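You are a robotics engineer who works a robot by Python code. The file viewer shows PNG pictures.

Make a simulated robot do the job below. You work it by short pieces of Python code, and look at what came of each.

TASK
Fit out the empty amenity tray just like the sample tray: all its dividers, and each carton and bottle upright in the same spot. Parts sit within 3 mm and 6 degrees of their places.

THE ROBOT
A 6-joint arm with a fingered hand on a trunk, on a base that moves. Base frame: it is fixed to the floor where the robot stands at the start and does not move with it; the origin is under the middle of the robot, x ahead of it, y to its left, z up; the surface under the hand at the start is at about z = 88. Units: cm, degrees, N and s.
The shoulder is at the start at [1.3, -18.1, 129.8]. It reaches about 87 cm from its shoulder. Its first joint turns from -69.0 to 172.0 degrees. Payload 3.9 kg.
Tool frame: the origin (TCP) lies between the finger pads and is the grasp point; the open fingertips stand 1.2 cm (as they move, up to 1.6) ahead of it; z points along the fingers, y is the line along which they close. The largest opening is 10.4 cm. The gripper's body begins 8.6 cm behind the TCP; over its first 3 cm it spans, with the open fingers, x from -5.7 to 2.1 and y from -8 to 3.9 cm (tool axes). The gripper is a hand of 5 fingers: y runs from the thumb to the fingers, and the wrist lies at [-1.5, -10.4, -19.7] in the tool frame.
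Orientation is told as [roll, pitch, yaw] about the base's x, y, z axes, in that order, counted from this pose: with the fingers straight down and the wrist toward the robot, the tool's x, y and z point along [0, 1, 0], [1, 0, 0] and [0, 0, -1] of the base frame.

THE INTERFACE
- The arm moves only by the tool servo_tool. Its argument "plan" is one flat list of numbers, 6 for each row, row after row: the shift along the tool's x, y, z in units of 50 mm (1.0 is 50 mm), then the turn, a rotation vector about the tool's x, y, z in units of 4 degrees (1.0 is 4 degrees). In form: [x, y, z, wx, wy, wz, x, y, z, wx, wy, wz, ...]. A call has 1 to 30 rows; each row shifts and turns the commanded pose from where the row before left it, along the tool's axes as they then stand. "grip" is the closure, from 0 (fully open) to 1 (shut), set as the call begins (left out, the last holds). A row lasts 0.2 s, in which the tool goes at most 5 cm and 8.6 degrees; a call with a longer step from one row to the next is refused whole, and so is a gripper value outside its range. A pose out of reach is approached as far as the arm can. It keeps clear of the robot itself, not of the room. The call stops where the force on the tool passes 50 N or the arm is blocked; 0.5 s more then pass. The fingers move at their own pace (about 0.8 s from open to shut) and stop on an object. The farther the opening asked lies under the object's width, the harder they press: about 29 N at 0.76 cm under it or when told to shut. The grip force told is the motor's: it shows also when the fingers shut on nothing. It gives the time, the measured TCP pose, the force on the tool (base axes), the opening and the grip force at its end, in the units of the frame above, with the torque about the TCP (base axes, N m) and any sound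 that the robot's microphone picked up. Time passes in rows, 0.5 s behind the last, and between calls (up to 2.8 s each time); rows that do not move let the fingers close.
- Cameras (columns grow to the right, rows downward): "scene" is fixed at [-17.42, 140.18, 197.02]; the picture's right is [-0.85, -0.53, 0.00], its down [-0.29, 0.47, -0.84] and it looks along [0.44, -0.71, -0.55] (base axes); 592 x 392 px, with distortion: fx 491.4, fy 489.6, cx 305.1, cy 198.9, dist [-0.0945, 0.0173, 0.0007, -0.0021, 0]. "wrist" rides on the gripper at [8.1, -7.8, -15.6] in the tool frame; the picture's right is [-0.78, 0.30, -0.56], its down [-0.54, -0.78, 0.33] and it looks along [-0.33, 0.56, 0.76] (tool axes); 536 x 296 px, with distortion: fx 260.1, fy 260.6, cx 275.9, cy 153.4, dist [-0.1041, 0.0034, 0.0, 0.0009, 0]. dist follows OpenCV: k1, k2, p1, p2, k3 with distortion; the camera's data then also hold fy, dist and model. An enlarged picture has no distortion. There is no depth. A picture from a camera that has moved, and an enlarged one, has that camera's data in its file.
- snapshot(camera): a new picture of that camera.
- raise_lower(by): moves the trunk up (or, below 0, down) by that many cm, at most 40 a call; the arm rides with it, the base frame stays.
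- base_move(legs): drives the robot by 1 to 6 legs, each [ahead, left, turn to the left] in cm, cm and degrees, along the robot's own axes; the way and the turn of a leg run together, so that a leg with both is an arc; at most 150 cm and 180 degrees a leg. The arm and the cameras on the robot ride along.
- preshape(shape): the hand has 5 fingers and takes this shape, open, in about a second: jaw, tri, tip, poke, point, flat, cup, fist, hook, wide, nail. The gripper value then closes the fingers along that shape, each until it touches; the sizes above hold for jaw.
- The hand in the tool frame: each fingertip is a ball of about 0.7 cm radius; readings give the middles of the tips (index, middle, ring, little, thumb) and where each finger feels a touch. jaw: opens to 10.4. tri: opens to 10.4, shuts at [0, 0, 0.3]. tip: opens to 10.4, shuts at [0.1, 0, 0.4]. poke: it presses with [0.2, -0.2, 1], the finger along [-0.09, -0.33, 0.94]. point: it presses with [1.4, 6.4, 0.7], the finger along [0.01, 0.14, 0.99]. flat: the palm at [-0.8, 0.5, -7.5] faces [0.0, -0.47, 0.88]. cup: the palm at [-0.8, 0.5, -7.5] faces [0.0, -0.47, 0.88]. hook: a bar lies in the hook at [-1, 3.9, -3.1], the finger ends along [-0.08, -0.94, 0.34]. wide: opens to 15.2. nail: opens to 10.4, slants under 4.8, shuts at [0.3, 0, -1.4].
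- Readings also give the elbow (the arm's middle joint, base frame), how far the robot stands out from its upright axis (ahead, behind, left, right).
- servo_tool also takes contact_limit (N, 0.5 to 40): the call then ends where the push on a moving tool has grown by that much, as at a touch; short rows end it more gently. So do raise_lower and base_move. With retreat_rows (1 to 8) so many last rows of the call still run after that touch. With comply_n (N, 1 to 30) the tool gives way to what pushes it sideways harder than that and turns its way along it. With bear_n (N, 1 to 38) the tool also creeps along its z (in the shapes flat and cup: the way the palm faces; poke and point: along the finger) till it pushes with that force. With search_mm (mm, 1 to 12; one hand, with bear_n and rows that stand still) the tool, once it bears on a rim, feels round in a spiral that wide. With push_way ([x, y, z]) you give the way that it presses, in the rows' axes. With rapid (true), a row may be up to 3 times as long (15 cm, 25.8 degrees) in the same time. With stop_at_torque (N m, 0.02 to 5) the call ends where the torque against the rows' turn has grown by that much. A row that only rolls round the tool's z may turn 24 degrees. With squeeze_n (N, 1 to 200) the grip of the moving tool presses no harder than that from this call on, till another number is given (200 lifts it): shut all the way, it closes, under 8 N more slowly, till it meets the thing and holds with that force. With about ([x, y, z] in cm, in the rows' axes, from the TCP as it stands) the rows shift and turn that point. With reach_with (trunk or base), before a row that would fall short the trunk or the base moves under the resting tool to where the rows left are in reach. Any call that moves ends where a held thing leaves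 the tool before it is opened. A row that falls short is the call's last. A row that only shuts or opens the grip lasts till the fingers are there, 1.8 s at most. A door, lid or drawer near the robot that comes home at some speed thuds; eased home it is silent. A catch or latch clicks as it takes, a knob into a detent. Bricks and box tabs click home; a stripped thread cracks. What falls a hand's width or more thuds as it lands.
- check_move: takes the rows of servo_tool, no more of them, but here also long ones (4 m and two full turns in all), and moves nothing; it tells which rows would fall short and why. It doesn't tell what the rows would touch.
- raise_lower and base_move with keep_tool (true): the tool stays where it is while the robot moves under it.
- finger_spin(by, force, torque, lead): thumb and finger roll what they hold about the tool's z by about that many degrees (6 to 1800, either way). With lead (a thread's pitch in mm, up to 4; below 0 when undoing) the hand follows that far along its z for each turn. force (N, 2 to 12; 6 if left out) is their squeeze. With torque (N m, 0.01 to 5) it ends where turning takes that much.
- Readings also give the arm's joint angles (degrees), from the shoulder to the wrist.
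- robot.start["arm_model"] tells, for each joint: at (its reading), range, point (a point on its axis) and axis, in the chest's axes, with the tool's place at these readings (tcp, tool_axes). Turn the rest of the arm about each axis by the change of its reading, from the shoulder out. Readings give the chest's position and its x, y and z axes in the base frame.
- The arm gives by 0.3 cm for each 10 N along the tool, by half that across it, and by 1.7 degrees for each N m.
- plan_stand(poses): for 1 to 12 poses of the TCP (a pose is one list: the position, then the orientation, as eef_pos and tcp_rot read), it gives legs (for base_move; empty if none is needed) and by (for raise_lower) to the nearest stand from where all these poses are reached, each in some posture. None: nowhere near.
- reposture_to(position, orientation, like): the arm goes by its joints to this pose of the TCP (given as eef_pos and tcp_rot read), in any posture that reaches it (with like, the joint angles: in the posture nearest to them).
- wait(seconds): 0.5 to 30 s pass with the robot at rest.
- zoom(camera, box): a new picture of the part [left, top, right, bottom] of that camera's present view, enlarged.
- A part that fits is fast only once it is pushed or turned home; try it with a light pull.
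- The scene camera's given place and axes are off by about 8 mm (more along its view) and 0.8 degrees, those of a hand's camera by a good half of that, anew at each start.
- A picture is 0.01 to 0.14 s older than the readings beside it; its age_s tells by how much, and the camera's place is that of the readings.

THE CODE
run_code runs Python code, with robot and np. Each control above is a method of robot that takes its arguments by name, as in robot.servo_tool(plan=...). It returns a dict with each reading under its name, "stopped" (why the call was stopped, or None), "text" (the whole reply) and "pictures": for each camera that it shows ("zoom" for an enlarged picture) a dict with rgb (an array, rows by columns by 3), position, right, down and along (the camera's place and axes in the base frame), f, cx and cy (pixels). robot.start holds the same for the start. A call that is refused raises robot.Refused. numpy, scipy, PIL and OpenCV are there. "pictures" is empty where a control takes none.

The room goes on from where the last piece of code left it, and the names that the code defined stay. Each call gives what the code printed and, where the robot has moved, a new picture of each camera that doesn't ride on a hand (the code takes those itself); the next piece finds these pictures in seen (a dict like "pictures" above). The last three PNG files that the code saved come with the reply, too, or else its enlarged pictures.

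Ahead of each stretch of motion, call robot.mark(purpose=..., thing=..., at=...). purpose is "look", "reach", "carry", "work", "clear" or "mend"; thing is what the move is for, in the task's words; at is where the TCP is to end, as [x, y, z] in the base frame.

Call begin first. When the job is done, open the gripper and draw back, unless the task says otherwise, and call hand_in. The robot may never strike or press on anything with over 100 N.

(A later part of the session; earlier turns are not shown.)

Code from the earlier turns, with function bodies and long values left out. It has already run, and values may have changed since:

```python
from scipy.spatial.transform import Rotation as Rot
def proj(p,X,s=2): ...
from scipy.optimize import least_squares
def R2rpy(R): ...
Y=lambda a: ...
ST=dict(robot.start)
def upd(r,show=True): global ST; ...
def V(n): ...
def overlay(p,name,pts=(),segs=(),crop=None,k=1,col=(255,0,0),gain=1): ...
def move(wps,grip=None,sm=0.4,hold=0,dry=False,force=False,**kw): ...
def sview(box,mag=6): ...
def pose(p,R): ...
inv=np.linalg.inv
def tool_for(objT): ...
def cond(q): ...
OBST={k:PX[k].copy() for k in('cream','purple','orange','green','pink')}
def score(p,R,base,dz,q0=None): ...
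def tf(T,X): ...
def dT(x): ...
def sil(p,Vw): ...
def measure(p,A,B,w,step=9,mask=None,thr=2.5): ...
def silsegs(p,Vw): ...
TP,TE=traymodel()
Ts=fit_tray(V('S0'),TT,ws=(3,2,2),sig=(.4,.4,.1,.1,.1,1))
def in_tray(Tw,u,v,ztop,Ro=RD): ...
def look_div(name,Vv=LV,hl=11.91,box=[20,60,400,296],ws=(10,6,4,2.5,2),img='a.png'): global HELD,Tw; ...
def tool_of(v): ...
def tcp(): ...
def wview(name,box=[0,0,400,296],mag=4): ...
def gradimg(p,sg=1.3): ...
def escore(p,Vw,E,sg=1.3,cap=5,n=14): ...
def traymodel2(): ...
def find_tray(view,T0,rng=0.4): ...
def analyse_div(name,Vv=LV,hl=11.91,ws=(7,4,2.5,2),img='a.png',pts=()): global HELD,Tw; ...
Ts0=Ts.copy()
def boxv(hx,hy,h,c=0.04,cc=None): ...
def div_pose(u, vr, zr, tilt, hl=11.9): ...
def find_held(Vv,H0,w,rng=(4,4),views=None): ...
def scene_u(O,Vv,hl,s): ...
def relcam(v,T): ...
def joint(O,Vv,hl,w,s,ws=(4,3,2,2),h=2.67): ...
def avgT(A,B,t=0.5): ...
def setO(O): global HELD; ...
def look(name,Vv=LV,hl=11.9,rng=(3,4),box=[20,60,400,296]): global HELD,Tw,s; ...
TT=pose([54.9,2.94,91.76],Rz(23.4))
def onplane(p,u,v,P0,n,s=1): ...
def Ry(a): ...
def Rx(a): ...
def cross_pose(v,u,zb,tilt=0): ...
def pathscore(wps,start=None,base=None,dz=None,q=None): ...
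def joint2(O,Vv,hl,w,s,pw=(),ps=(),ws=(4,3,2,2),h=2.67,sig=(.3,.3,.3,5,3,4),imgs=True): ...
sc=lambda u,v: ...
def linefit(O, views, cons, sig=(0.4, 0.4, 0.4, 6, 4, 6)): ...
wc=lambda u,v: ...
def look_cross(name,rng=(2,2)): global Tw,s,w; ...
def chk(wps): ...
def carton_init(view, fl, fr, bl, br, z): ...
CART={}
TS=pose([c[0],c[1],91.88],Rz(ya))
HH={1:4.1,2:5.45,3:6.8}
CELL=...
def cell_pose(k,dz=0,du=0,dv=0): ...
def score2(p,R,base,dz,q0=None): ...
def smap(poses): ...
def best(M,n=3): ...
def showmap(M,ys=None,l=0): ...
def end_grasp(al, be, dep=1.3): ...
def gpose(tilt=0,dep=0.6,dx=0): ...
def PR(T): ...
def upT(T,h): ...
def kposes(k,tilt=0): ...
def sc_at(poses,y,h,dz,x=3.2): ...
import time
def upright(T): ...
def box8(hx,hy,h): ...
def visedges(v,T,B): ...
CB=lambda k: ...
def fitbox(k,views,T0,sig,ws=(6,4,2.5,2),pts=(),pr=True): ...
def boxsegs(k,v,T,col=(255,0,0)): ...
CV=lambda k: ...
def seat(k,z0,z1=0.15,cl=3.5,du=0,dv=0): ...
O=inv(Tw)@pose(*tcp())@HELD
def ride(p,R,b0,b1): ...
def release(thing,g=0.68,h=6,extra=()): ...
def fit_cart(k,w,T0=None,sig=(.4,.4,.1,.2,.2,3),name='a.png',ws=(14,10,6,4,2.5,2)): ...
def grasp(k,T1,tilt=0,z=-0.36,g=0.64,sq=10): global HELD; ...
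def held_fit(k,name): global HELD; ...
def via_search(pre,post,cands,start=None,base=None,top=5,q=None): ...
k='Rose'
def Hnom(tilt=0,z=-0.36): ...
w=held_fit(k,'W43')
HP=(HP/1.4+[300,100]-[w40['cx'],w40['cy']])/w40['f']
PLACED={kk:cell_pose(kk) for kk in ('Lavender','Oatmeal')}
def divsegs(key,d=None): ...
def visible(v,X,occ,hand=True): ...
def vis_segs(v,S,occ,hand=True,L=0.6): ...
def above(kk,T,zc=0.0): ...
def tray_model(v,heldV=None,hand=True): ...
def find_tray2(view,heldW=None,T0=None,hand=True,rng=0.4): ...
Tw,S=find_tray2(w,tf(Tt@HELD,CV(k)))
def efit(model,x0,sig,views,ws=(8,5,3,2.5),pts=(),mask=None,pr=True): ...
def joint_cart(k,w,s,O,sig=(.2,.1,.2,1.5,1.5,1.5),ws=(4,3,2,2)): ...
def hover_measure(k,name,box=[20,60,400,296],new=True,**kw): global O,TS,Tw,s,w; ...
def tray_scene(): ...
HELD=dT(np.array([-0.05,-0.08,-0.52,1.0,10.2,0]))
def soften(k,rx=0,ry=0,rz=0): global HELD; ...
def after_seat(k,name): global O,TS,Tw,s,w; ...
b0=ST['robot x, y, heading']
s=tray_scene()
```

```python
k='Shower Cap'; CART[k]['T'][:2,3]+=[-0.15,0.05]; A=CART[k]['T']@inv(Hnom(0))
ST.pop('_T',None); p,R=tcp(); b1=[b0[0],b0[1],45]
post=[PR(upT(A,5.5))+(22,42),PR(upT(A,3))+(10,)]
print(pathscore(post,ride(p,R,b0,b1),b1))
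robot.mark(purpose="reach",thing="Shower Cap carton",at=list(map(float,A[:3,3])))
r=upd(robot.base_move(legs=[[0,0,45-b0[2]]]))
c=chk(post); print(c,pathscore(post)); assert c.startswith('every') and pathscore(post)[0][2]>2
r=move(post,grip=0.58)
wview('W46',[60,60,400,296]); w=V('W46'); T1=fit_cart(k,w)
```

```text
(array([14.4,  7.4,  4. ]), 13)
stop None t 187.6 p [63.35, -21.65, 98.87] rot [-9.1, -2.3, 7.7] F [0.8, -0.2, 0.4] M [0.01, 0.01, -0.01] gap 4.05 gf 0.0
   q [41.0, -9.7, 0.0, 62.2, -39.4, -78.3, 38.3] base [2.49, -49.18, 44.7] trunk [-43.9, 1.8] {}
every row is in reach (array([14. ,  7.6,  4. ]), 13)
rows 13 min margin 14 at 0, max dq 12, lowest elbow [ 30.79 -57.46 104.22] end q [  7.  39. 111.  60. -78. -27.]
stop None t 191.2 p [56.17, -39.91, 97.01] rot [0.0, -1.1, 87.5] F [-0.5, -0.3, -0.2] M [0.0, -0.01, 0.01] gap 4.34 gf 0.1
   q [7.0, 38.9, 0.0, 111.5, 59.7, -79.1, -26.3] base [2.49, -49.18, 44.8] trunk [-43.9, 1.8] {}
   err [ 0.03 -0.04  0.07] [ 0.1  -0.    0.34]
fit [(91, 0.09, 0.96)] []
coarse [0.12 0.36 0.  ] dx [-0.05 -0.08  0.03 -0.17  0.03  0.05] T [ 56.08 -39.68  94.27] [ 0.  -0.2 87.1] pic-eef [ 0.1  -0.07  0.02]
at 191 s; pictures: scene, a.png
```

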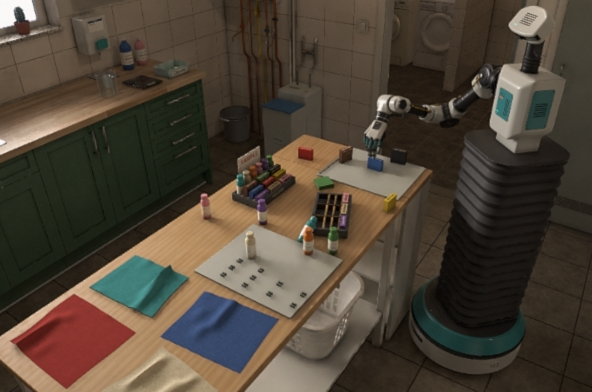

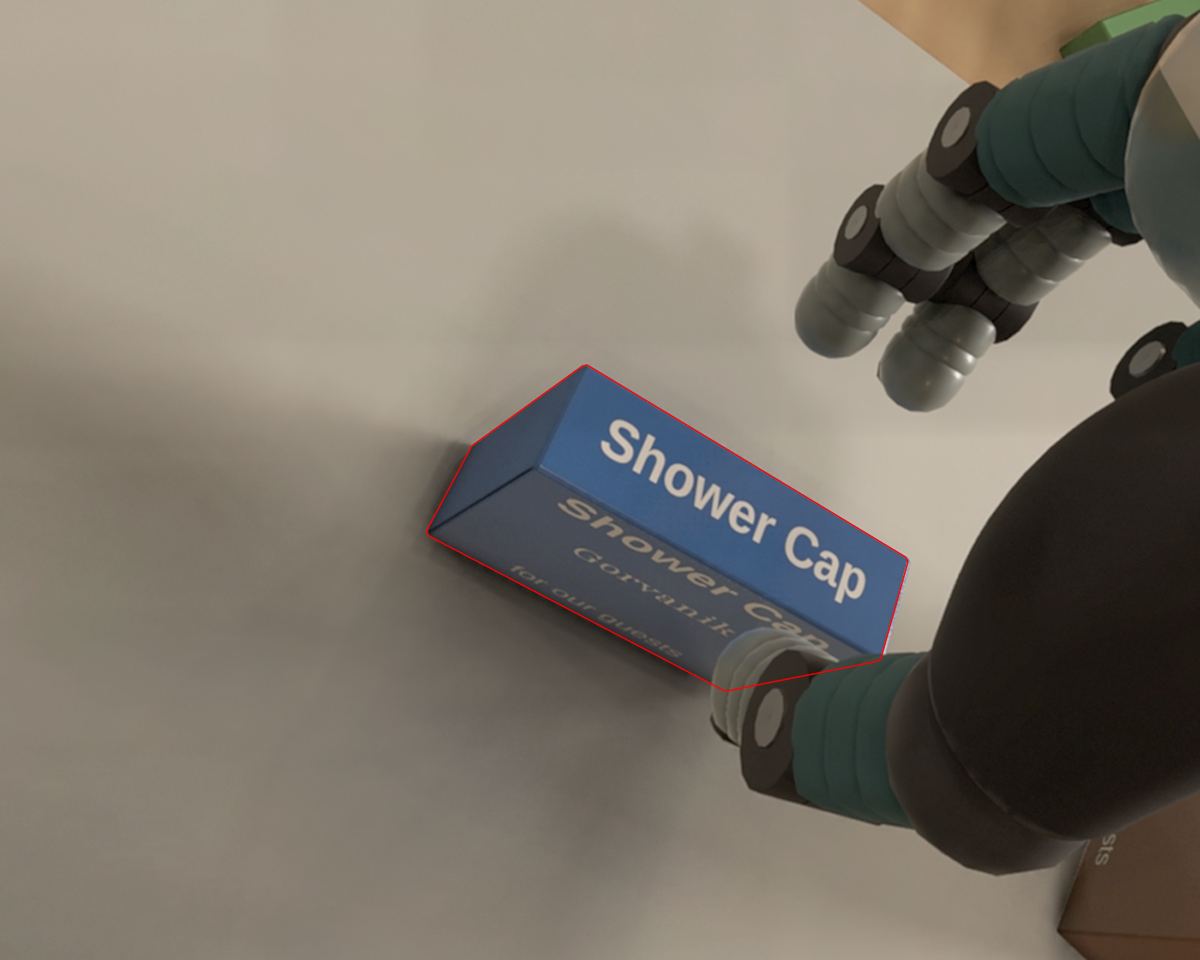

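```python
def held_air(k,name):
    global HELD
    wview(name,[100,100,400,296]); w=V(name); Tt=pose(*tcp()); Vv=CV(k); T0=Tt@HELD
    c=sorted([(escore(w,tf(T0@dT(np.array([a,b,0,0,0,0])),Vv),sil(w,tf(T0,Vv)),2.2,5,n=24),a,b) for a in np.arange(-.5,.51,.07) for b in np.arange(-.3,.31,.06)],reverse=True)
    T0=T0@dT(np.array([c[0][1],c[0][2],0,0,0,0]))
    x=efit(lambda x:(tf(T0@dT(x),Vv),None),np.zeros(6),(.1,.08,.06,1,1.2,1.2),[w],ws=(6,4,2.5,2)); HELD=inv(Tt)@T0@dT(x)
    print('held',HELD[:3,3].round(2),Rot.from_matrix(HELD[:3,:3]).as_rotvec(degrees=True).round(1)); ST.pop('_T',None); return w
def carry_post(k):
    return [tool_for(TT@cell_pose(k,dz=2.68+3.4))+(22,42),tool_for(TT@cell_pose(k,dz=2.68+1.0))+(8,)]
A=grasp(k,T1,tilt=0,z=-0.3)
ST.pop('_T',None); p,R=tcp()
robot.mark(purpose="carry",thing="Shower Cap carton",at=list(map(float,tool_for(TT@cell_pose(k))[0])))
r=move([(p+[0,0,2,],R,12),(p+[1,0.5,6.6],R,18)])
w=held_air(k,'W47'); p,R=tcp(); b0=ST['robot x, y, heading']; b1=[b0[0],b0[1],82.5]
post=carry_post(k); print(pathscore(post,ride(p,R,b0,b1),b1)); assert pathscore(post,ride(p,R,b0,b1),b1)[0].min()>2
r=upd(robot.base_move(legs=[[0,0,82.5-b0[2]]]))
c=chk(post); print(c); assert c.startswith('every')
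r=move(post)
hover_measure(k,'W48')
```

```text
rows 4 min margin 34 at 0, max dq 2, lowest elbow [ 33.74 -70.85 107.41] end q [  6.  36. 107.  58. -77. -30.]
stop None t 192.5 p [55.95, -39.55, 93.75] rot [-0.1, -0.9, 86.8] F [-0.6, -0.4, -0.5] M [0.03, 0.03, 0.01] gap 3.72 gf 0.0
   q [5.8, 34.9, 0.0, 108.3, 56.2, -77.4, -29.7] base [2.49, -49.18, 44.8] trunk [-43.9, 1.8] {}
   err [-0.14  0.04 -0.22] [-0.11 -0.09 -0.31]
stop None t 194.3 p [56.0, -39.52, 93.78] rot [-0.1, -0.9, 86.8] F [0.0, -0.6, 0.7] M [0.02, 0.01, -0.03] gap 1.6 gf 10.4
   q [5.9, 34.9, 0.0, 108.2, 56.2, -77.4, -29.8] base [2.49, -49.18, 44.8] trunk [-43.9, 1.8] {'touch': [[0.96, 1.01, 0.36], [-0.91, 0.85, 0.45], None, None, [-0.04, -1.07, 0.29]]}
[[0.96, 1.01, 0.36], [-0.91, 0.85, 0.45], None, None, [-0.04, -1.07, 0.29]]
rows 5 min margin 32 at 4, max dq 2, lowest elbow [ 33.73 -70.84 107.4 ] end q [ 11.  40. 112.  61. -82. -24.]
stop None t 195.7 p [57.07, -39.08, 100.53] rot [-0.1, -1.0, 86.8] F [-0.3, 0.3, 0.3] M [0.03, -0.02, 0.0] gap 1.55 gf 10.4
   q [11.6, 39.8, 0.0, 112.3, 60.9, -83.3, -23.1] base [2.49, -49.18, 44.8] trunk [-43.9, 1.8] {'touch': [[0.89, 0.92, 0.42], [-0.84, 0.91, 0.37], None, None, [0.15, -1.1, 0.25]]}
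   err [ 0.07 -0.06  0.15] [ 0.1  -0.01 -0.  ]
fit [(72, 0.33, 0.86)] []
held [-0.07  0.25 -0.3 ] [ 1.4 -0.4 -0.4]
(array([30.4,  7.5,  4.9]), 16)
stop None t 198.1 p [38.83, -7.13, 100.51] rot [-0.1, -1.0, 125.5] F [0.3, -0.4, -1.4] M [0.02, 0.01, 0.0] gap 1.55 gf 10.6
   q [11.6, 39.8, 0.0, 112.3, 60.9, -83.3, -23.2] base [2.43, -49.05, 83.5] trunk [-43.9, 1.8] {'touch': [[0.95, 0.89, 0.43], [-0.87, 0.94, 0.39], None, None, [0.08, -1.05, 0.29]]}
every row is in reach
rows 16 min margin 32 at 15, max dq 9, lowest elbow [ 34.24 -36.99 106.42] end q [ 47.   9.  49. -26. -74.  58.]
stop None t 202.4 p [49.5, 9.37, 97.85] rot [0.3, -1.6, 23.2] F [-1.0, -0.6, -0.3] M [0.01, -0.01, 0.02] gap 1.61 gf 9.8
   q [46.8, 8.1, 0.0, 50.6, -26.3, -75.2, 57.3] base [2.43, -49.06, 83.5] trunk [-43.9, 1.8] {'touch': [[0.79, 0.83, 0.4], [-0.86, 0.8, 0.42], None, None, [0.15, -1.12, 0.31]]}
   err [-0.04  0.04 -0.06] [ 0.   -0.2   0.18]
tray moved by (u,v,yaw) [ 0.01  0.04 -0.06]
tray 3.66 [54.96  2.8  91.74] [-0.1  -0.01 23.39] 37
fit [(84, 0.15, 0.95), (54, 0.38, 0.94)] []
slide -0.32 d [ 0.12 -0.26 -0.42] | +end bottom [-0.31  3.6   1.46]  -end bottom [-0.45 -3.4   1.48]  top mid [-0.33  0.11  6.92]
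held [ 0.05 -0.01 -0.72] [ 2.  -0.4  1. ]
at 202 s; pictures: scene, a.png, b.png
```

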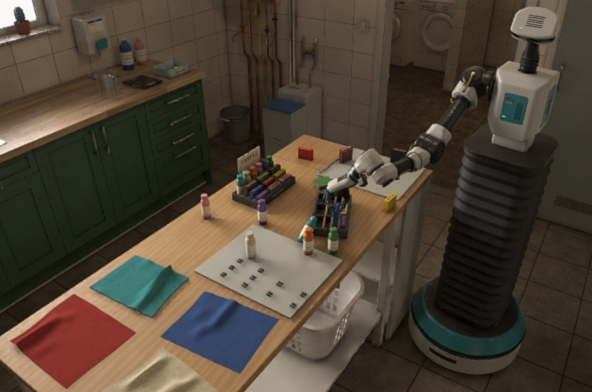

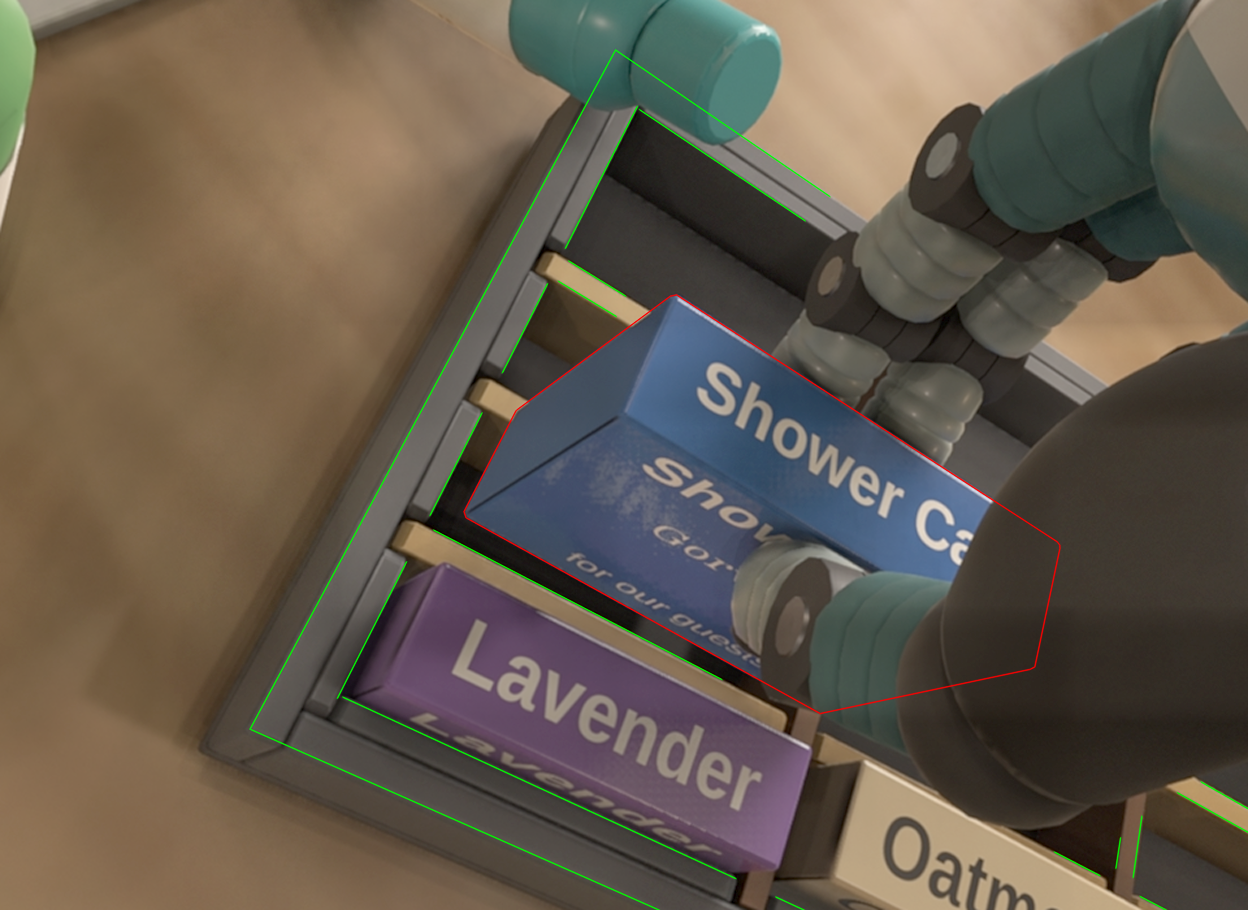

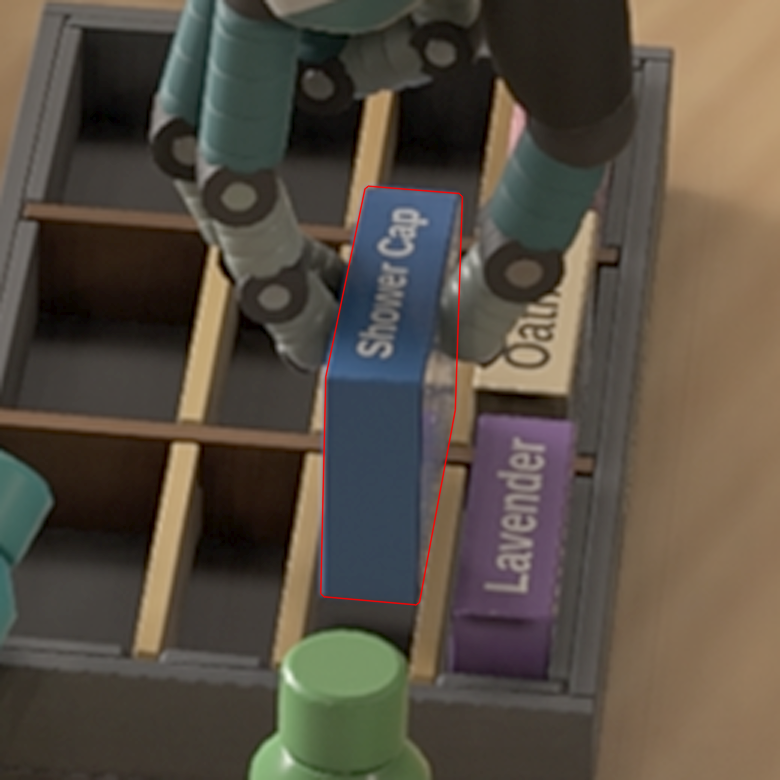

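```python
r=seat(k,0.9,0.42)
d=after_seat(k,'W49')
```

```text
rows 9 min margin 32 at 8, max dq 1, lowest elbow [ 28.36 -25.22 112.93] end q [ 45.   9.  45. -26. -68.  59.]
stop None t 204.8 p [49.67, 9.21, 94.15] rot [0.4, -2.1, 24.1] F [-0.9, -0.6, 1.0] M [0.0, -0.01, -0.05] gap 1.62 gf 9.5
   q [45.5, 8.1, 0.0, 45.4, -27.2, -68.7, 59.7] base [2.43, -49.06, 83.5] trunk [-43.9, 1.8] {'touch': [[0.8, 0.9, 0.42], [-0.99, 0.94, 0.48], None, None, [0.11, -1.07, 0.38]]}
   err [-0.23  0.01 -0.04] [ 0.1  -0.01 -0.34]
[[0.8, 0.9, 0.42], [-0.99, 0.94, 0.48], None, None, [0.11, -1.07, 0.38]]
tray moved by (u,v,yaw) [ 0.01  0.04 -0.04]
tray 3.15 [54.88  2.8  91.82] [-0.14  0.08 23.27] 28
offset from seat [-0.09 -0.12  0.38]
at 205 s; pictures: scene, a.png, b.png
```

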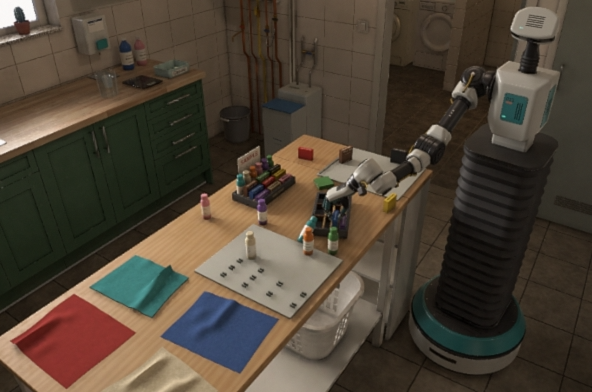

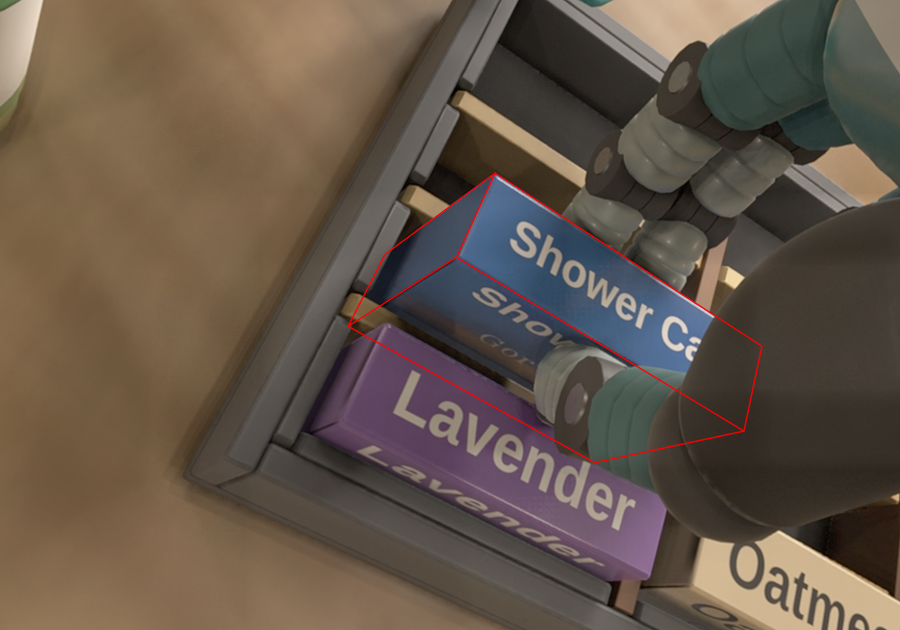

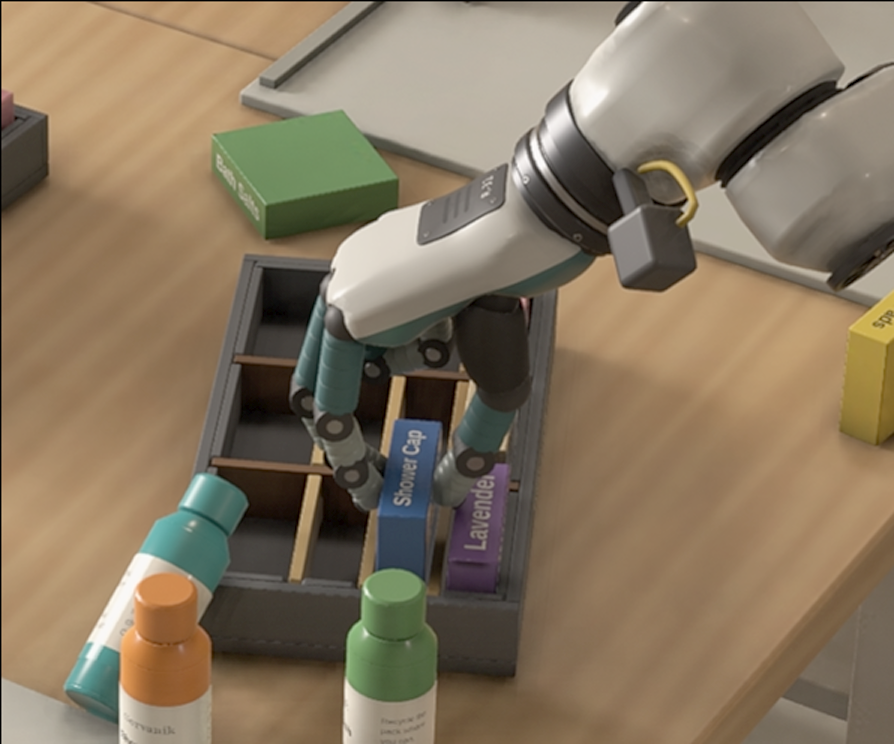

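```python
r=release('Shower Cap carton',g=0.68,h=4); PLACED[k]=cell_pose(k)
k='Cotton Pads'; A=CART[k]['T']@inv(Hnom(0))
ST.pop('_T',None); p,R=tcp()
post=[PR(upT(A,5))+(22,42),PR(upT(A,3))+(10,)]
cands=[[]]+[[(np.array([x,y,99.]),Y(yw),22,42)] for x,y in ((46,-4),(50,-6),(54,-8),(48,-12)) for yw in (80,100,120)]
res=via_search([],post,cands); print([r_[:3] for r_ in res if not r_[3]])
s=tray_scene(); overlay(s,'b.png',gain=1.5,k=1.5)
```

```text
rows 6 min margin 32 at 0, max dq 2, lowest elbow [ 28.21 -25.24 112.85] end q [ 46.   9.  51. -25. -74.  56.]
stop None t 207.0 p [49.89, 9.35, 98.25] rot [0.5, -2.0, 24.2] F [-0.2, 0.0, -0.2] M [0.02, -0.04, 0.01] gap 3.34 gf 0.0
   q [46.8, 8.5, 0.0, 50.9, -25.8, -74.5, 56.2] base [2.43, -49.06, 83.5] trunk [-43.9, 1.8] {}
   err [0.22 0.14 0.1 ] [0.05 0.13 0.1 ]
(1.56, 21, [15.6, 7.3, 4.9]) []
(1.56, 21, [15.6, 6.7, 4.7]) [([46.0, -4.0, 99.0], [0.0, 0.0, 80.0])]
(1.56, 21, [15.6, 7.1, 5.5]) [([46.0, -4.0, 99.0], [0.0, 0.0, 100.0])]
(1.56, 21, [15.6, 7.4, 6.2]) [([46.0, -4.0, 99.0], [0.0, 0.0, 120.0])]
(1.56, 21, [15.6, 6.6, 5.9]) [([50.0, -6.0, 99.0], [0.0, 0.0, 100.0])]
[(1.56, 21, [15.6, 7.3, 4.9])]
tray moved by (u,v,yaw) [ 0.    0.03 -0.04]
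at 207 s; pictures: scene, b.png
```

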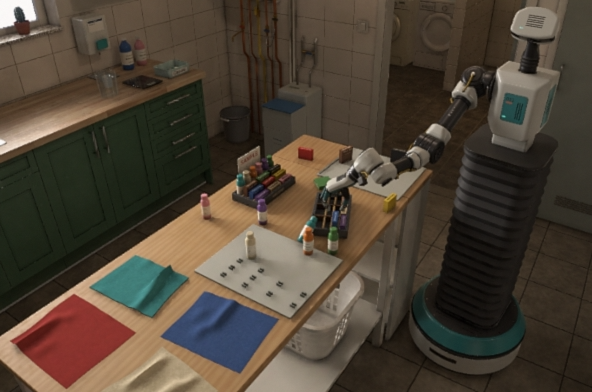

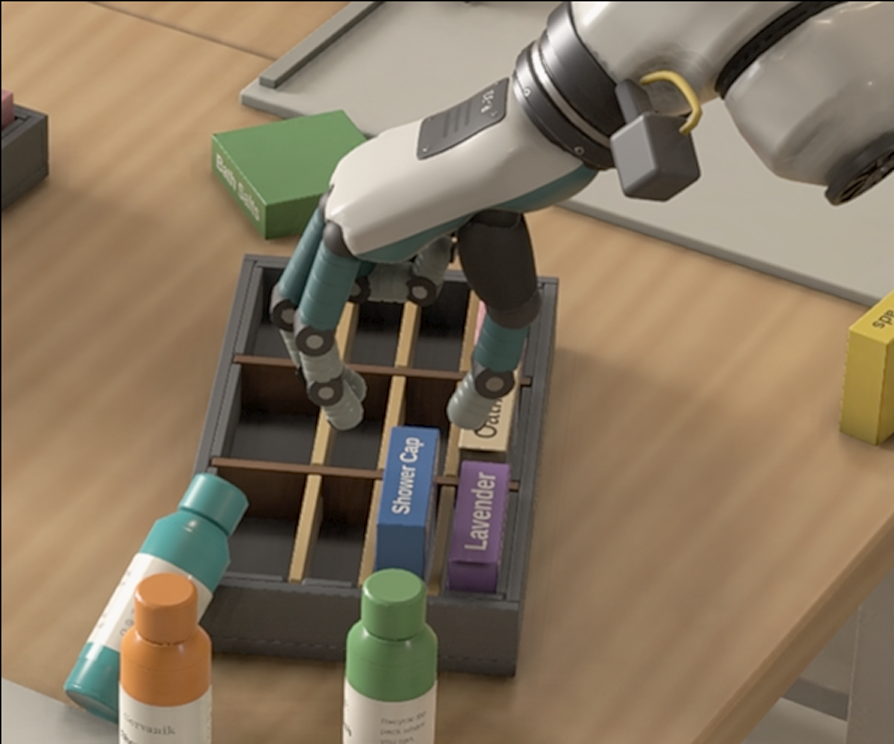

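```python
robot.mark(purpose="reach",thing="Cotton Pads carton",at=list(map(float,A[:3,3])))
c=chk(post); print(c); assert c.startswith('every')
r=move(post,grip=0.58)
wview('W50',[60,60,400,296]); w=V('W50'); T1=fit_cart(k,w)
```

```text
every row is in reach
rows 21 min margin 16 at 19, max dq 9, lowest elbow [ 34.75 -37.39 106.5 ] end q [ 10.  44. 104.  85. -99. -70.]
stop None t 212.3 p [38.14, -14.81, 96.22] rot [0.1, -1.0, 173.9] F [0.8, -0.2, 0.3] M [0.0, -0.01, -0.01] gap 4.14 gf 0.0
   q [10.6, 43.0, 0.0, 104.9, 83.7, -100.5, -68.7] base [2.43, -49.06, 83.5] trunk [-43.9, 1.8] {}
   err [-0.05  0.13  0.01] [-0.1   0.01  0.18]
fit [(92, 0.27, 0.96)] []
coarse [0.   0.12 0.  ] dx [-0.02 -0.    0.07 -0.64 -0.12  0.03] T [ 38.16 -14.92  93.5 ] [ -0.1  -0.6 173.7] pic-eef [ 0.09 -0.05 -0.15]
at 212 s; pictures: scene, a.png
```

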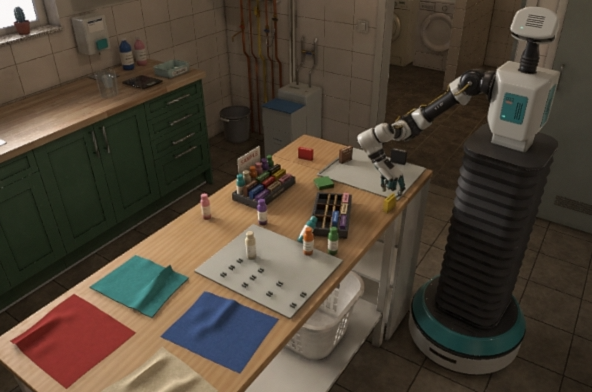

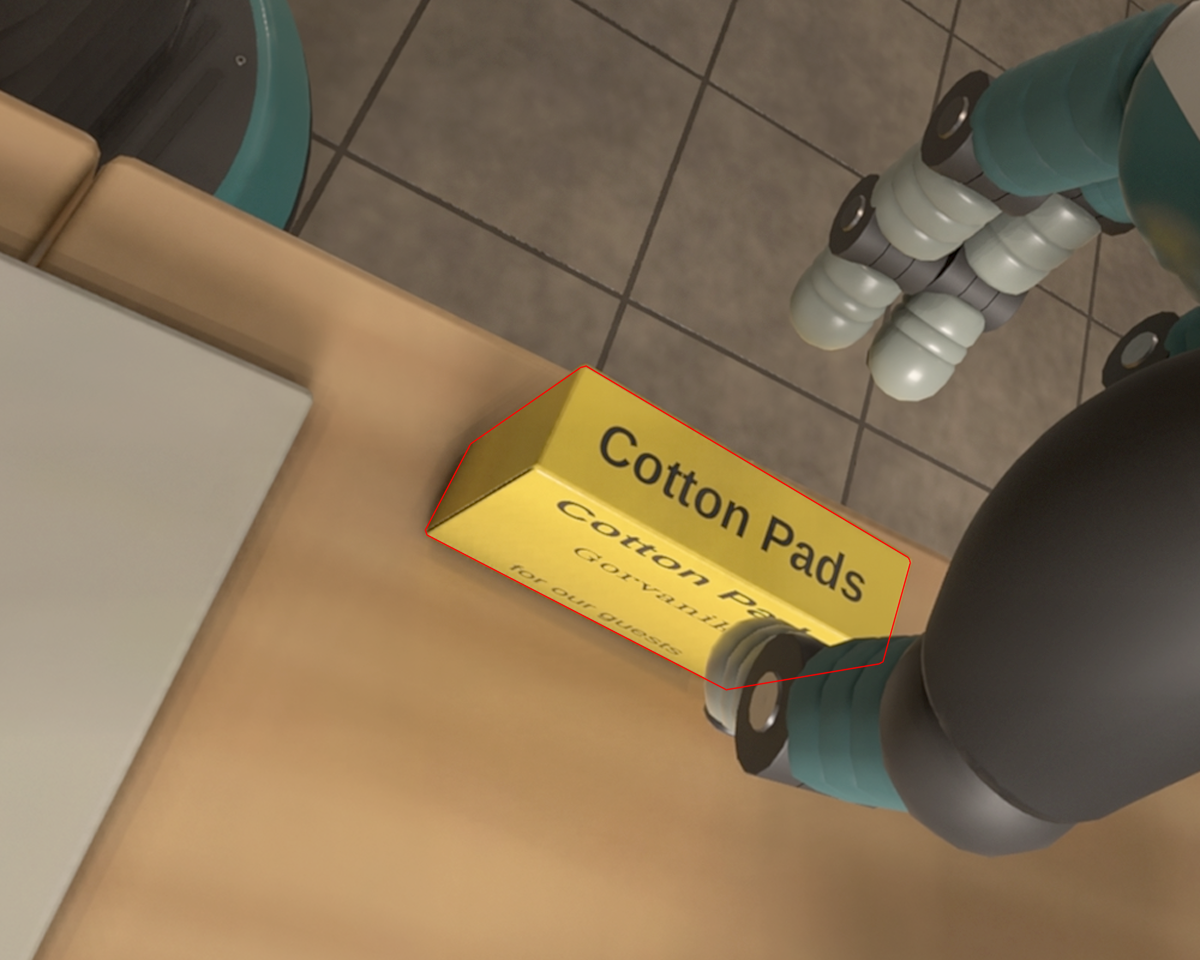

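```python
def set_held_z(k,tilt=0):
    global HELD
    ST.pop('_T',None); p,R=tcp(); z=-(CART[k]['T'][2,3]-p[2])-0.05; HELD=Hnom(tilt,z); print('held z',round(z,2)); return p,R
A=grasp(k,T1,tilt=0,z=-0.22); p,R=set_held_z(k)
robot.mark(purpose="carry",thing="Cotton Pads carton",at=list(map(float,tool_for(TT@cell_pose(k))[0])))
wps=[(p+[0,0,2.5],R,12),(p+[2.5,1,6.8],Y(163),18,42)]+carry_post(k)
c=chk(wps); print(c,pathscore(wps)); assert c.startswith('every') and pathscore(wps)[0].min()>2.5
r=move(wps)
hover_measure(k,'W51')
```

```text
rows 4 min margin 15 at 0, max dq 2, lowest elbow [ 42.68 -45.45 109.49] end q [  9.  41. 101.  81. -99. -73.]
stop None t 213.5 p [37.9, -14.88, 93.45] rot [0.0, -1.0, 173.9] F [0.4, -0.6, -0.3] M [-0.03, -0.04, 0.03] gap 3.76 gf 0.0
   q [9.6, 39.8, 0.0, 102.4, 79.9, -100.1, -72.1] base [2.43, -49.06, 83.5] trunk [-43.9, 1.8] {}
   err [-0.17  0.03  0.17] [0.  0.  0.2]
stop None t 215.5 p [37.9, -14.89, 93.45] rot [0.0, -1.0, 173.9] F [0.3, 0.3, 0.3] M [0.03, 0.01, 0.0] gap 1.46 gf 10.1
   q [9.5, 39.8, 0.0, 102.4, 79.9, -100.1, -72.0] base [2.43, -49.06, 83.5] trunk [-43.9, 1.8] {'touch': [[0.86, 0.64, 0.43], [-0.89, 0.73, 0.27], None, None, [-0.04, -1.24, 0.23]]}
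[[0.86, 0.64, 0.43], [-0.89, 0.73, 0.27], None, None, [-0.04, -1.24, 0.23]]
held z -0.17
every row is in reach (array([15.4,  4.3,  5.5]), 23)
rows 23 min margin 15 at 0, max dq 10, lowest elbow [ 36.6  -38.18 107.2 ] end q [ 21.  26.  88.  -6. -87.  54.]
stop None t 220.6 p [56.18, -5.42, 97.96] rot [0.0, -0.8, 23.3] F [-0.5, 0.5, -0.7] M [-0.01, 0.01, 0.05] gap 1.46 gf 9.8
   q [21.3, 25.9, 0.0, 88.3, -6.4, -88.2, 54.2] base [2.43, -49.06, 83.5] trunk [-43.9, 1.8] {'touch': [[0.85, 0.73, 0.42], [-0.79, 0.65, 0.41], None, None, [0.02, -1.27, 0.24]]}
   err [ 0.02 -0.27 -0.08] [-0.08  0.18 -0.1 ]
tray moved by (u,v,yaw) [-0.    0.03 -0.01]
tray 3.72 [54.81  2.98 91.75] [ 0.16 -0.16 23.49] 51
fit [(80, 0.1, 0.95), (45, 0.39, 0.89)] []
slide 0.08 d [-0.01 -0.06  0.02] | +end bottom [-0.16  3.19  0.83]  -end bottom [-0.05 -3.81  0.92]  top mid [-0.05 -0.24  6.33]
held [-0.01 -0.14 -0.15] [ 1.2 -0.7 -1. ]
at 221 s; pictures: scene, a.png, b.png
```

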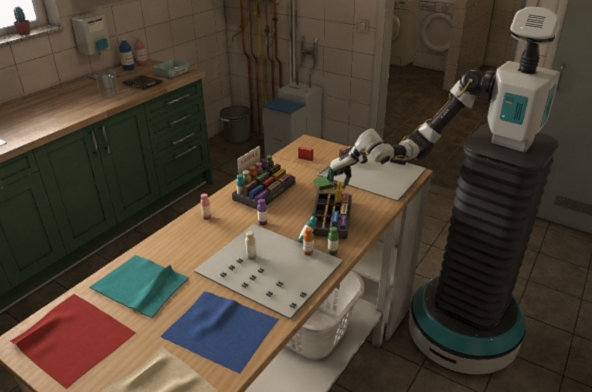

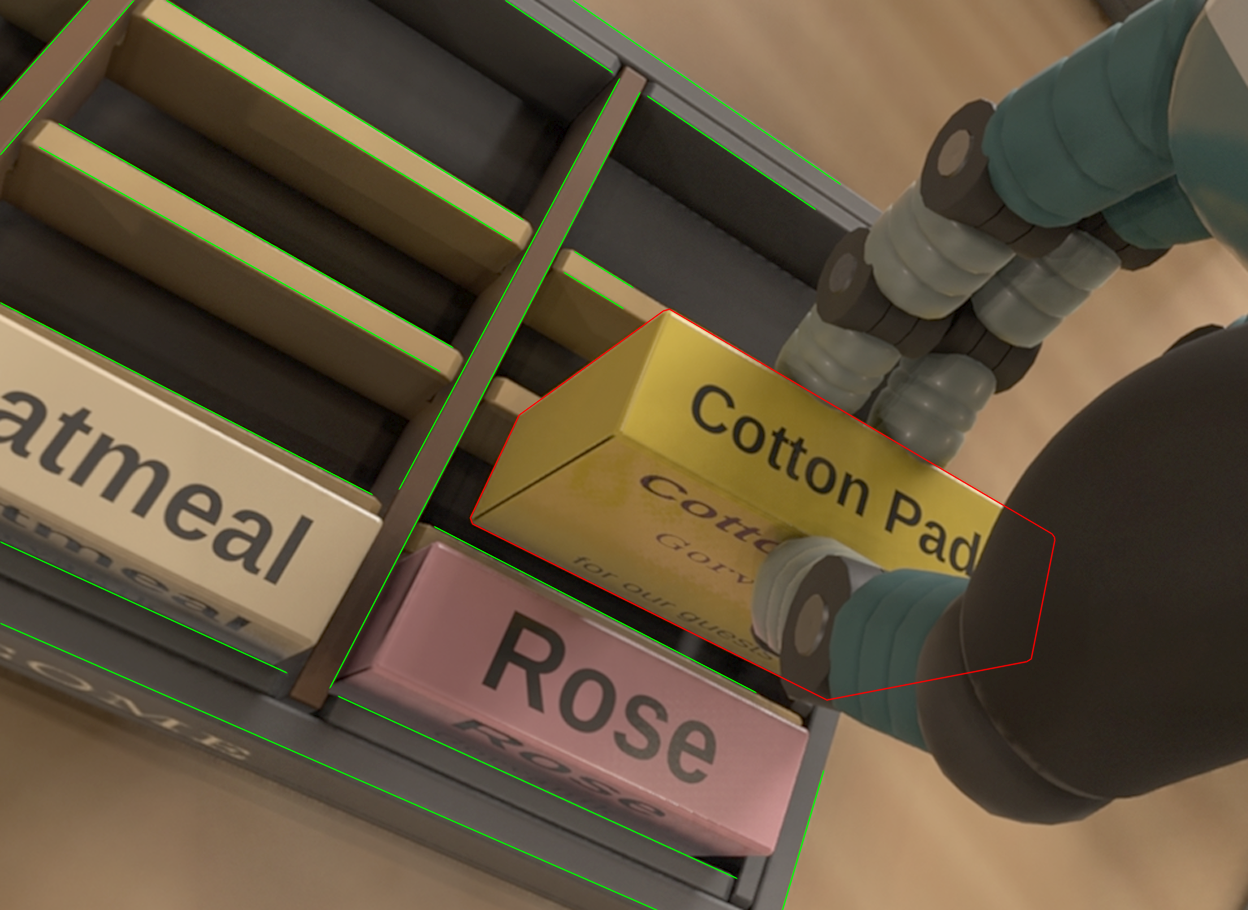

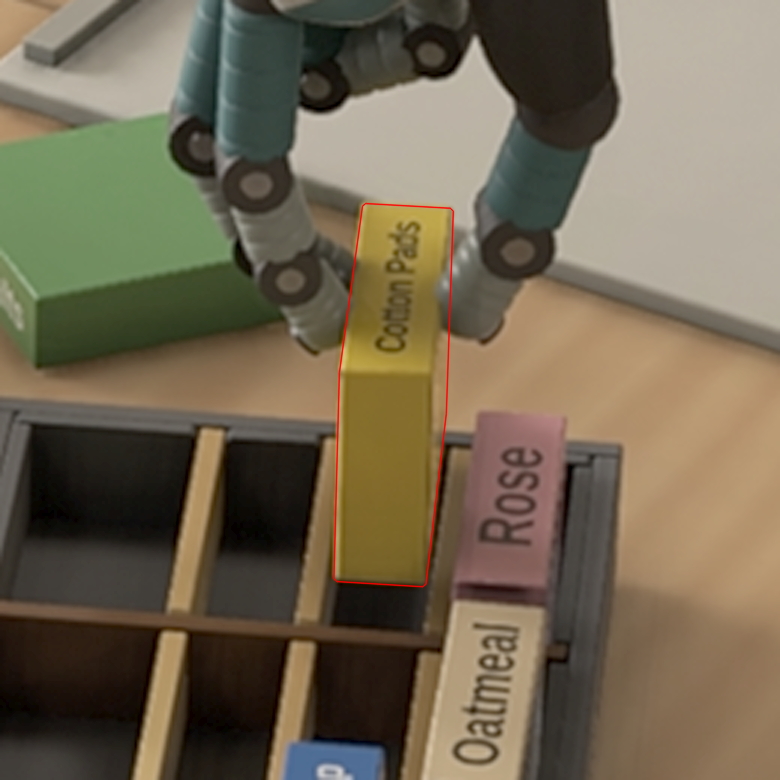

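```python
r=seat(k,0.62,0.08)
d=after_seat(k,'W52')
t0=time.time(); res=[]
for tilt in (-15,-22,-30):
    pk,pl=kposes('Sewing Kit',tilt)
    for dz in (3.9,-2,-8):
        for y in range(-58,-21,4):
            for h in range(40,91,5):
                a=sc_at(pk,y,h,dz,3.0)
                if a>0.3: res.append((round(float(a),2),round(float(sc_at(pl,y,h,dz,3.0)),2),tilt,dz,y,h))
for tilt in (-15,-22,-30):
    for dz in (3.9,-2,-8):
        rr=[r_ for r_ in res if r_[2]==tilt and r_[3]==dz]
        print(tilt,dz,sorted(rr,key=lambda r_:-min(r_[:2]))[:2],sorted(rr,reverse=True)[:1])
print(time.time()-t0)
```

```text
rows 8 min margin 28 at 0, max dq 1, lowest elbow [ 35.66 -38.86 106.36] end q [ 19.  25.  84.  -8. -82.  57.]
stop None t 222.8 p [56.33, -4.9, 94.3] rot [0.7, -1.3, 22.4] F [0.7, -0.2, 0.7] M [-0.03, 0.01, -0.02] gap 1.46 gf 9.5
   q [20.0, 24.0, 0.0, 83.6, -8.7, -82.4, 56.7] base [2.43, -49.06, 83.5] trunk [-43.9, 1.8] {'touch': [[0.84, 0.7, 0.43], [-0.85, 0.67, 0.43], None, None, [0.0, -1.32, 0.29]]}
   err [ 0.19  0.18 -0.12] [-0.16  0.02 -0.04]
[[0.84, 0.7, 0.43], [-0.85, 0.67, 0.43], None, None, [0.0, -1.32, 0.29]]
tray moved by (u,v,yaw) [-0.    0.04 -0.  ]
tray 3.66 [54.85  2.86 91.7 ] [-0.01 -0.18 23.48] 42
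offset from seat [0.08 0.08 0.05]
-15 3.9 [] []
-15 -2 [] []
-15 -8 [] []
-22 3.9 [] []
-22 -2 [] []
-22 -8 [] []
-30 3.9 [] []
-30 -2 [(0.59, 1.07, -30, -2, -46, 70), (0.51, 1.43, -30, -2, -38, 65)] [(0.59, 1.07, -30, -2, -46, 70)]
-30 -8 [(0.76, 0.96, -30, -8, -46, 65), (0.7, 0.84, -30, -8, -42, 60)] [(0.76, 0.96, -30, -8, -46, 65)]
18.026342153549194
at 223 s; pictures: scene, a.png, b.png
```

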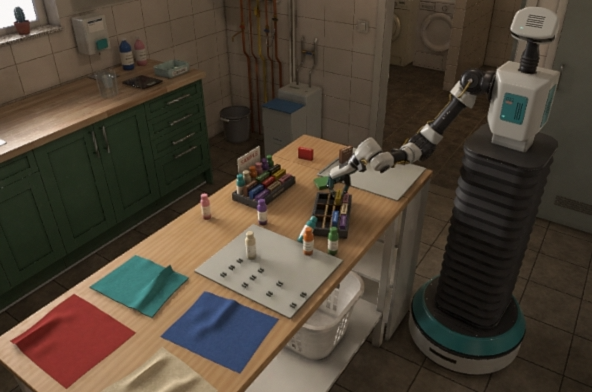

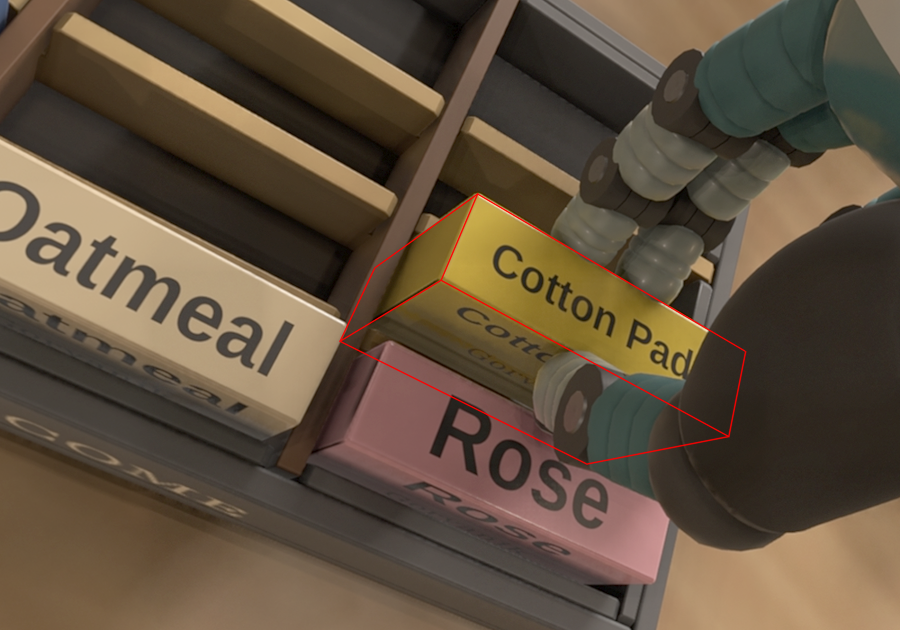

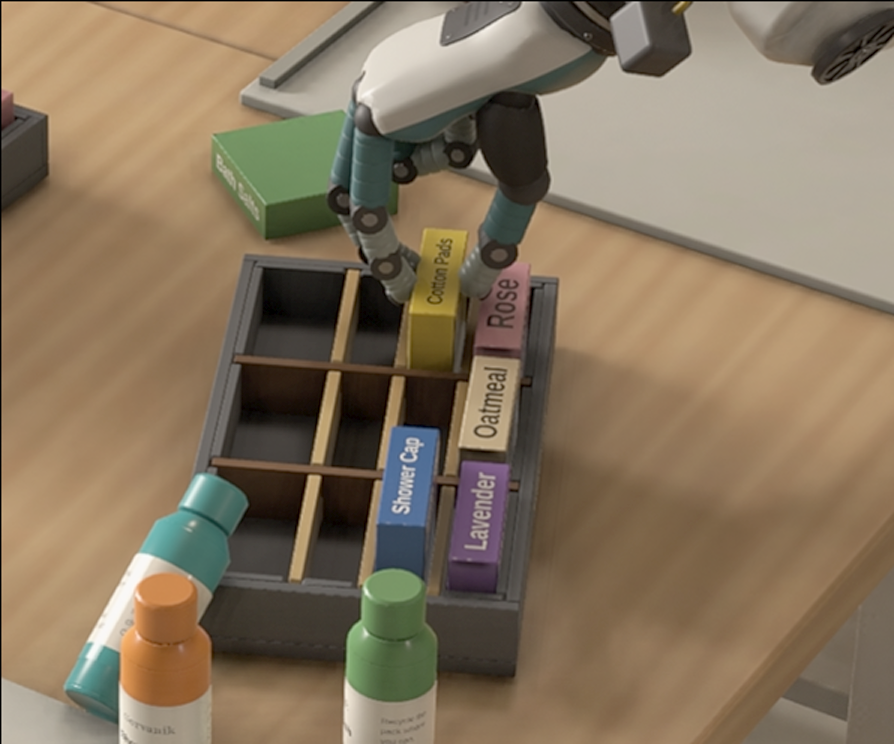

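```python
r=release('Cotton Pads carton',g=0.68,h=6); PLACED[k]=cell_pose(k)
k='Sewing Kit'; res=[]
for tilt in (-28,-32):
    pk,pl=kposes(k,tilt)
    for dz in (-2,-5,-8):
        for y in (-50,-47,-44,-41):
            for h in range(60,76,3):
                a=sc_at(pk,y,h,dz,3.0)
                if a>0.3: res.append((round(float(a),2),round(float(sc_at(pl,y,h,dz,3.0)),2),tilt,dz,y,h))
for tilt in (-28,-32):
    for dz in (-2,-5,-8):
        rr=[r_ for r_ in res if r_[2]==tilt and r_[3]==dz]
        print(tilt,dz,sorted(rr,key=lambda r_:-min(r_[:2]))[:3])
s=tray_scene(); overlay(s,'b.png',gain=1.5,k=1.5)
```

```text
rows 6 min margin 25 at 5, max dq 3, lowest elbow [ 35.65 -38.59 106.46] end q [ 23.  27.  89.  -5. -90.  54.]
stop None t 225.2 p [56.34, -4.91, 100.24] rot [0.7, -1.3, 22.4] F [0.4, 0.5, -0.1] M [0.0, 0.0, 0.0] gap 3.23 gf 0.0
   q [23.1, 26.4, 0.0, 90.0, -6.2, -91.3, 54.1] base [2.43, -49.06, 83.5] trunk [-43.9, 1.8] {}
   err [ 0.01 -0.01 -0.06] [0. 0. 0.]
-28 -2 [(0.48, 1.86, -28, -2, -44, 72), (0.44, 1.81, -28, -2, -41, 69), (0.42, 1.15, -28, -2, -47, 72)]
-28 -5 [(0.58, 1.73, -28, -5, -44, 69), (0.55, 1.07, -28, -5, -47, 69), (0.55, 1.49, -28, -5, -41, 66)]
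-28 -8 [(0.65, 1.25, -28, -8, -47, 69), (0.65, 1.42, -28, -8, -44, 66), (0.62, 1.17, -28, -8, -41, 63)]
-32 -2 [(0.69, 1.1, -32, -2, -44, 66), (0.69, 1.45, -32, -2, -41, 66), (0.65, 1.38, -32, -2, -44, 69)]
-32 -5 [(0.79, 1.02, -32, -5, -44, 63), (0.79, 1.14, -32, -5, -41, 63), (0.78, 1.33, -32, -5, -44, 66)]
-32 -8 [(0.87, 1.09, -32, -8, -44, 63), (0.85, 0.83, -32, -8, -41, 60), (0.84, 0.81, -32, -8, -44, 60)]
tray moved by (u,v,yaw) [-0.    0.03 -0.01]
at 225 s; pictures: scene, b.png
```

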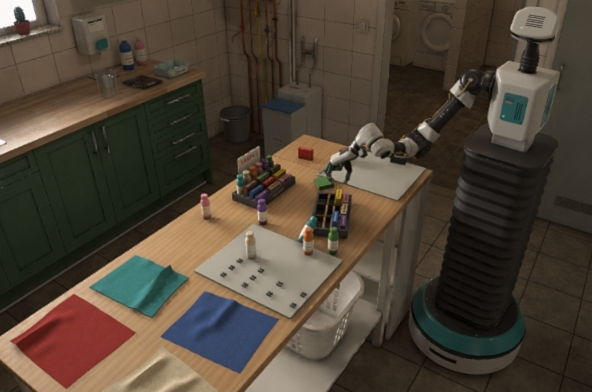

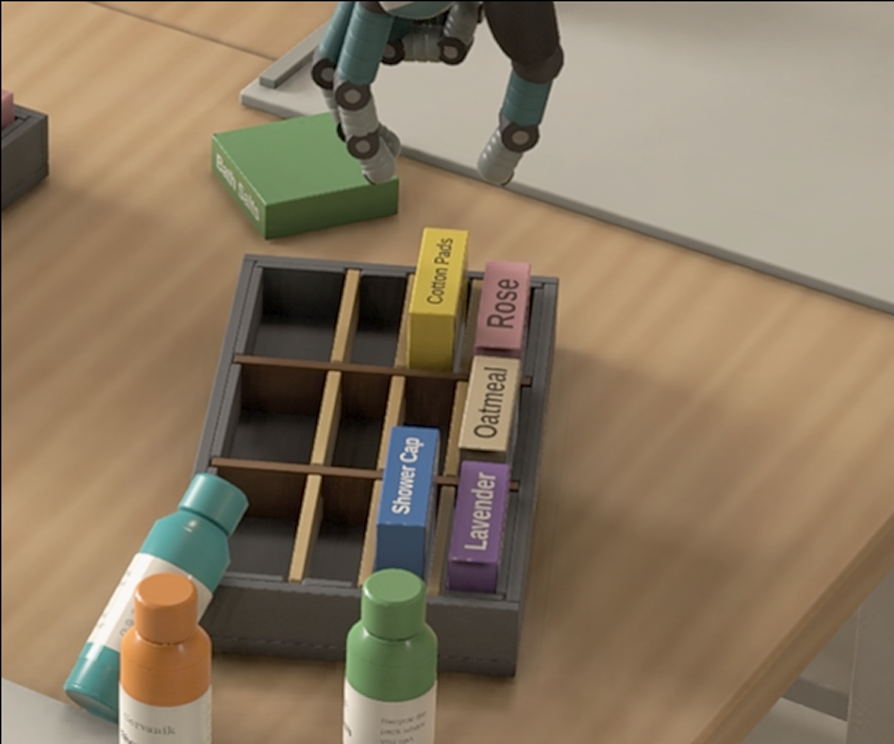

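```python
OBST.update({'mitt':CART['Shoe Mitt']['T'][:3,3]+[0,0,0.5],'mask':CART['Sleep Mask']['T'][:3,3]+[0,0,0.5]})
tl=-32; HELD=Hnom(tl,-0.55); A=CART[k]['T']@inv(HELD)
ST.pop('_T',None); p,R=tcp(); b0=ST['robot x, y, heading']; b1=[3.3,-43,65]
st=ride(p,R,b0,b1); print(st[0],R2rpy(st[1]))
post=[PR(upT(A,3+8.9))+(22,42)]
cands=[[]]+[[(np.array([x,y,103.]),Y(yw)@Ry(-16),22,42)] for x,y in ((78,-25),(80,-20)) for yw in (40,55,70)]
res=via_search([],post,cands,st,b1); print([r_[:3] for r_ in res if not r_[3]])
q=score(*PR(upT(A,11.9)),b1,3.9,np.array([40,45,45,70,-40,-60]))[1]; print(q.round(0))
print('pick',[np.round(score(*PR(upT(A,h)),b1,-5,q)[0],1) for h in (0,3)])
for dz in (3.9,0,-5):
    print(dz,pathscore(carry_post(k)+[tool_for(TT@cell_pose(k))],PR(upT(A,max(7,dz+5))),b1,dz,q))
```

```text
[ 68.43 -18.24 100.24] [ 0.7 -1.3  3.9]
(0.8, 14, [26.0, 3.2, 6.1]) []
(0.8, 14, [25.5, 3.2, 6.2]) [([78.0, -25.0, 103.0], [-16.0, 0.0, 40.0])]
(0.8, 14, [25.6, 3.2, 6.1]) [([78.0, -25.0, 103.0], [-16.0, 0.0, 55.0])]
(0.8, 14, [25.7, 3.2, 6.1]) [([78.0, -25.0, 103.0], [-16.0, 0.0, 70.0])]
(0.8, 14, [25.8, 3.2, 6.3]) [([80.0, -20.0, 103.0], [-16.0, 0.0, 40.0])]
[(0.8, 14, [26.0, 3.2, 6.1])]
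[ 28.  65.  51.  83. -59. -86.]
pick [array([44.4,  3. ,  6.9]), array([49. ,  3.2,  7.9])]
3.9 (array([13.8,  3.3,  5.6]), 16)
0 (array([13.4,  3.7,  2.5]), 16)
-5 (array([13. ,  3.3, -1. ]), 16)
at 225 s; pictures: none, as the robot has not moved
```

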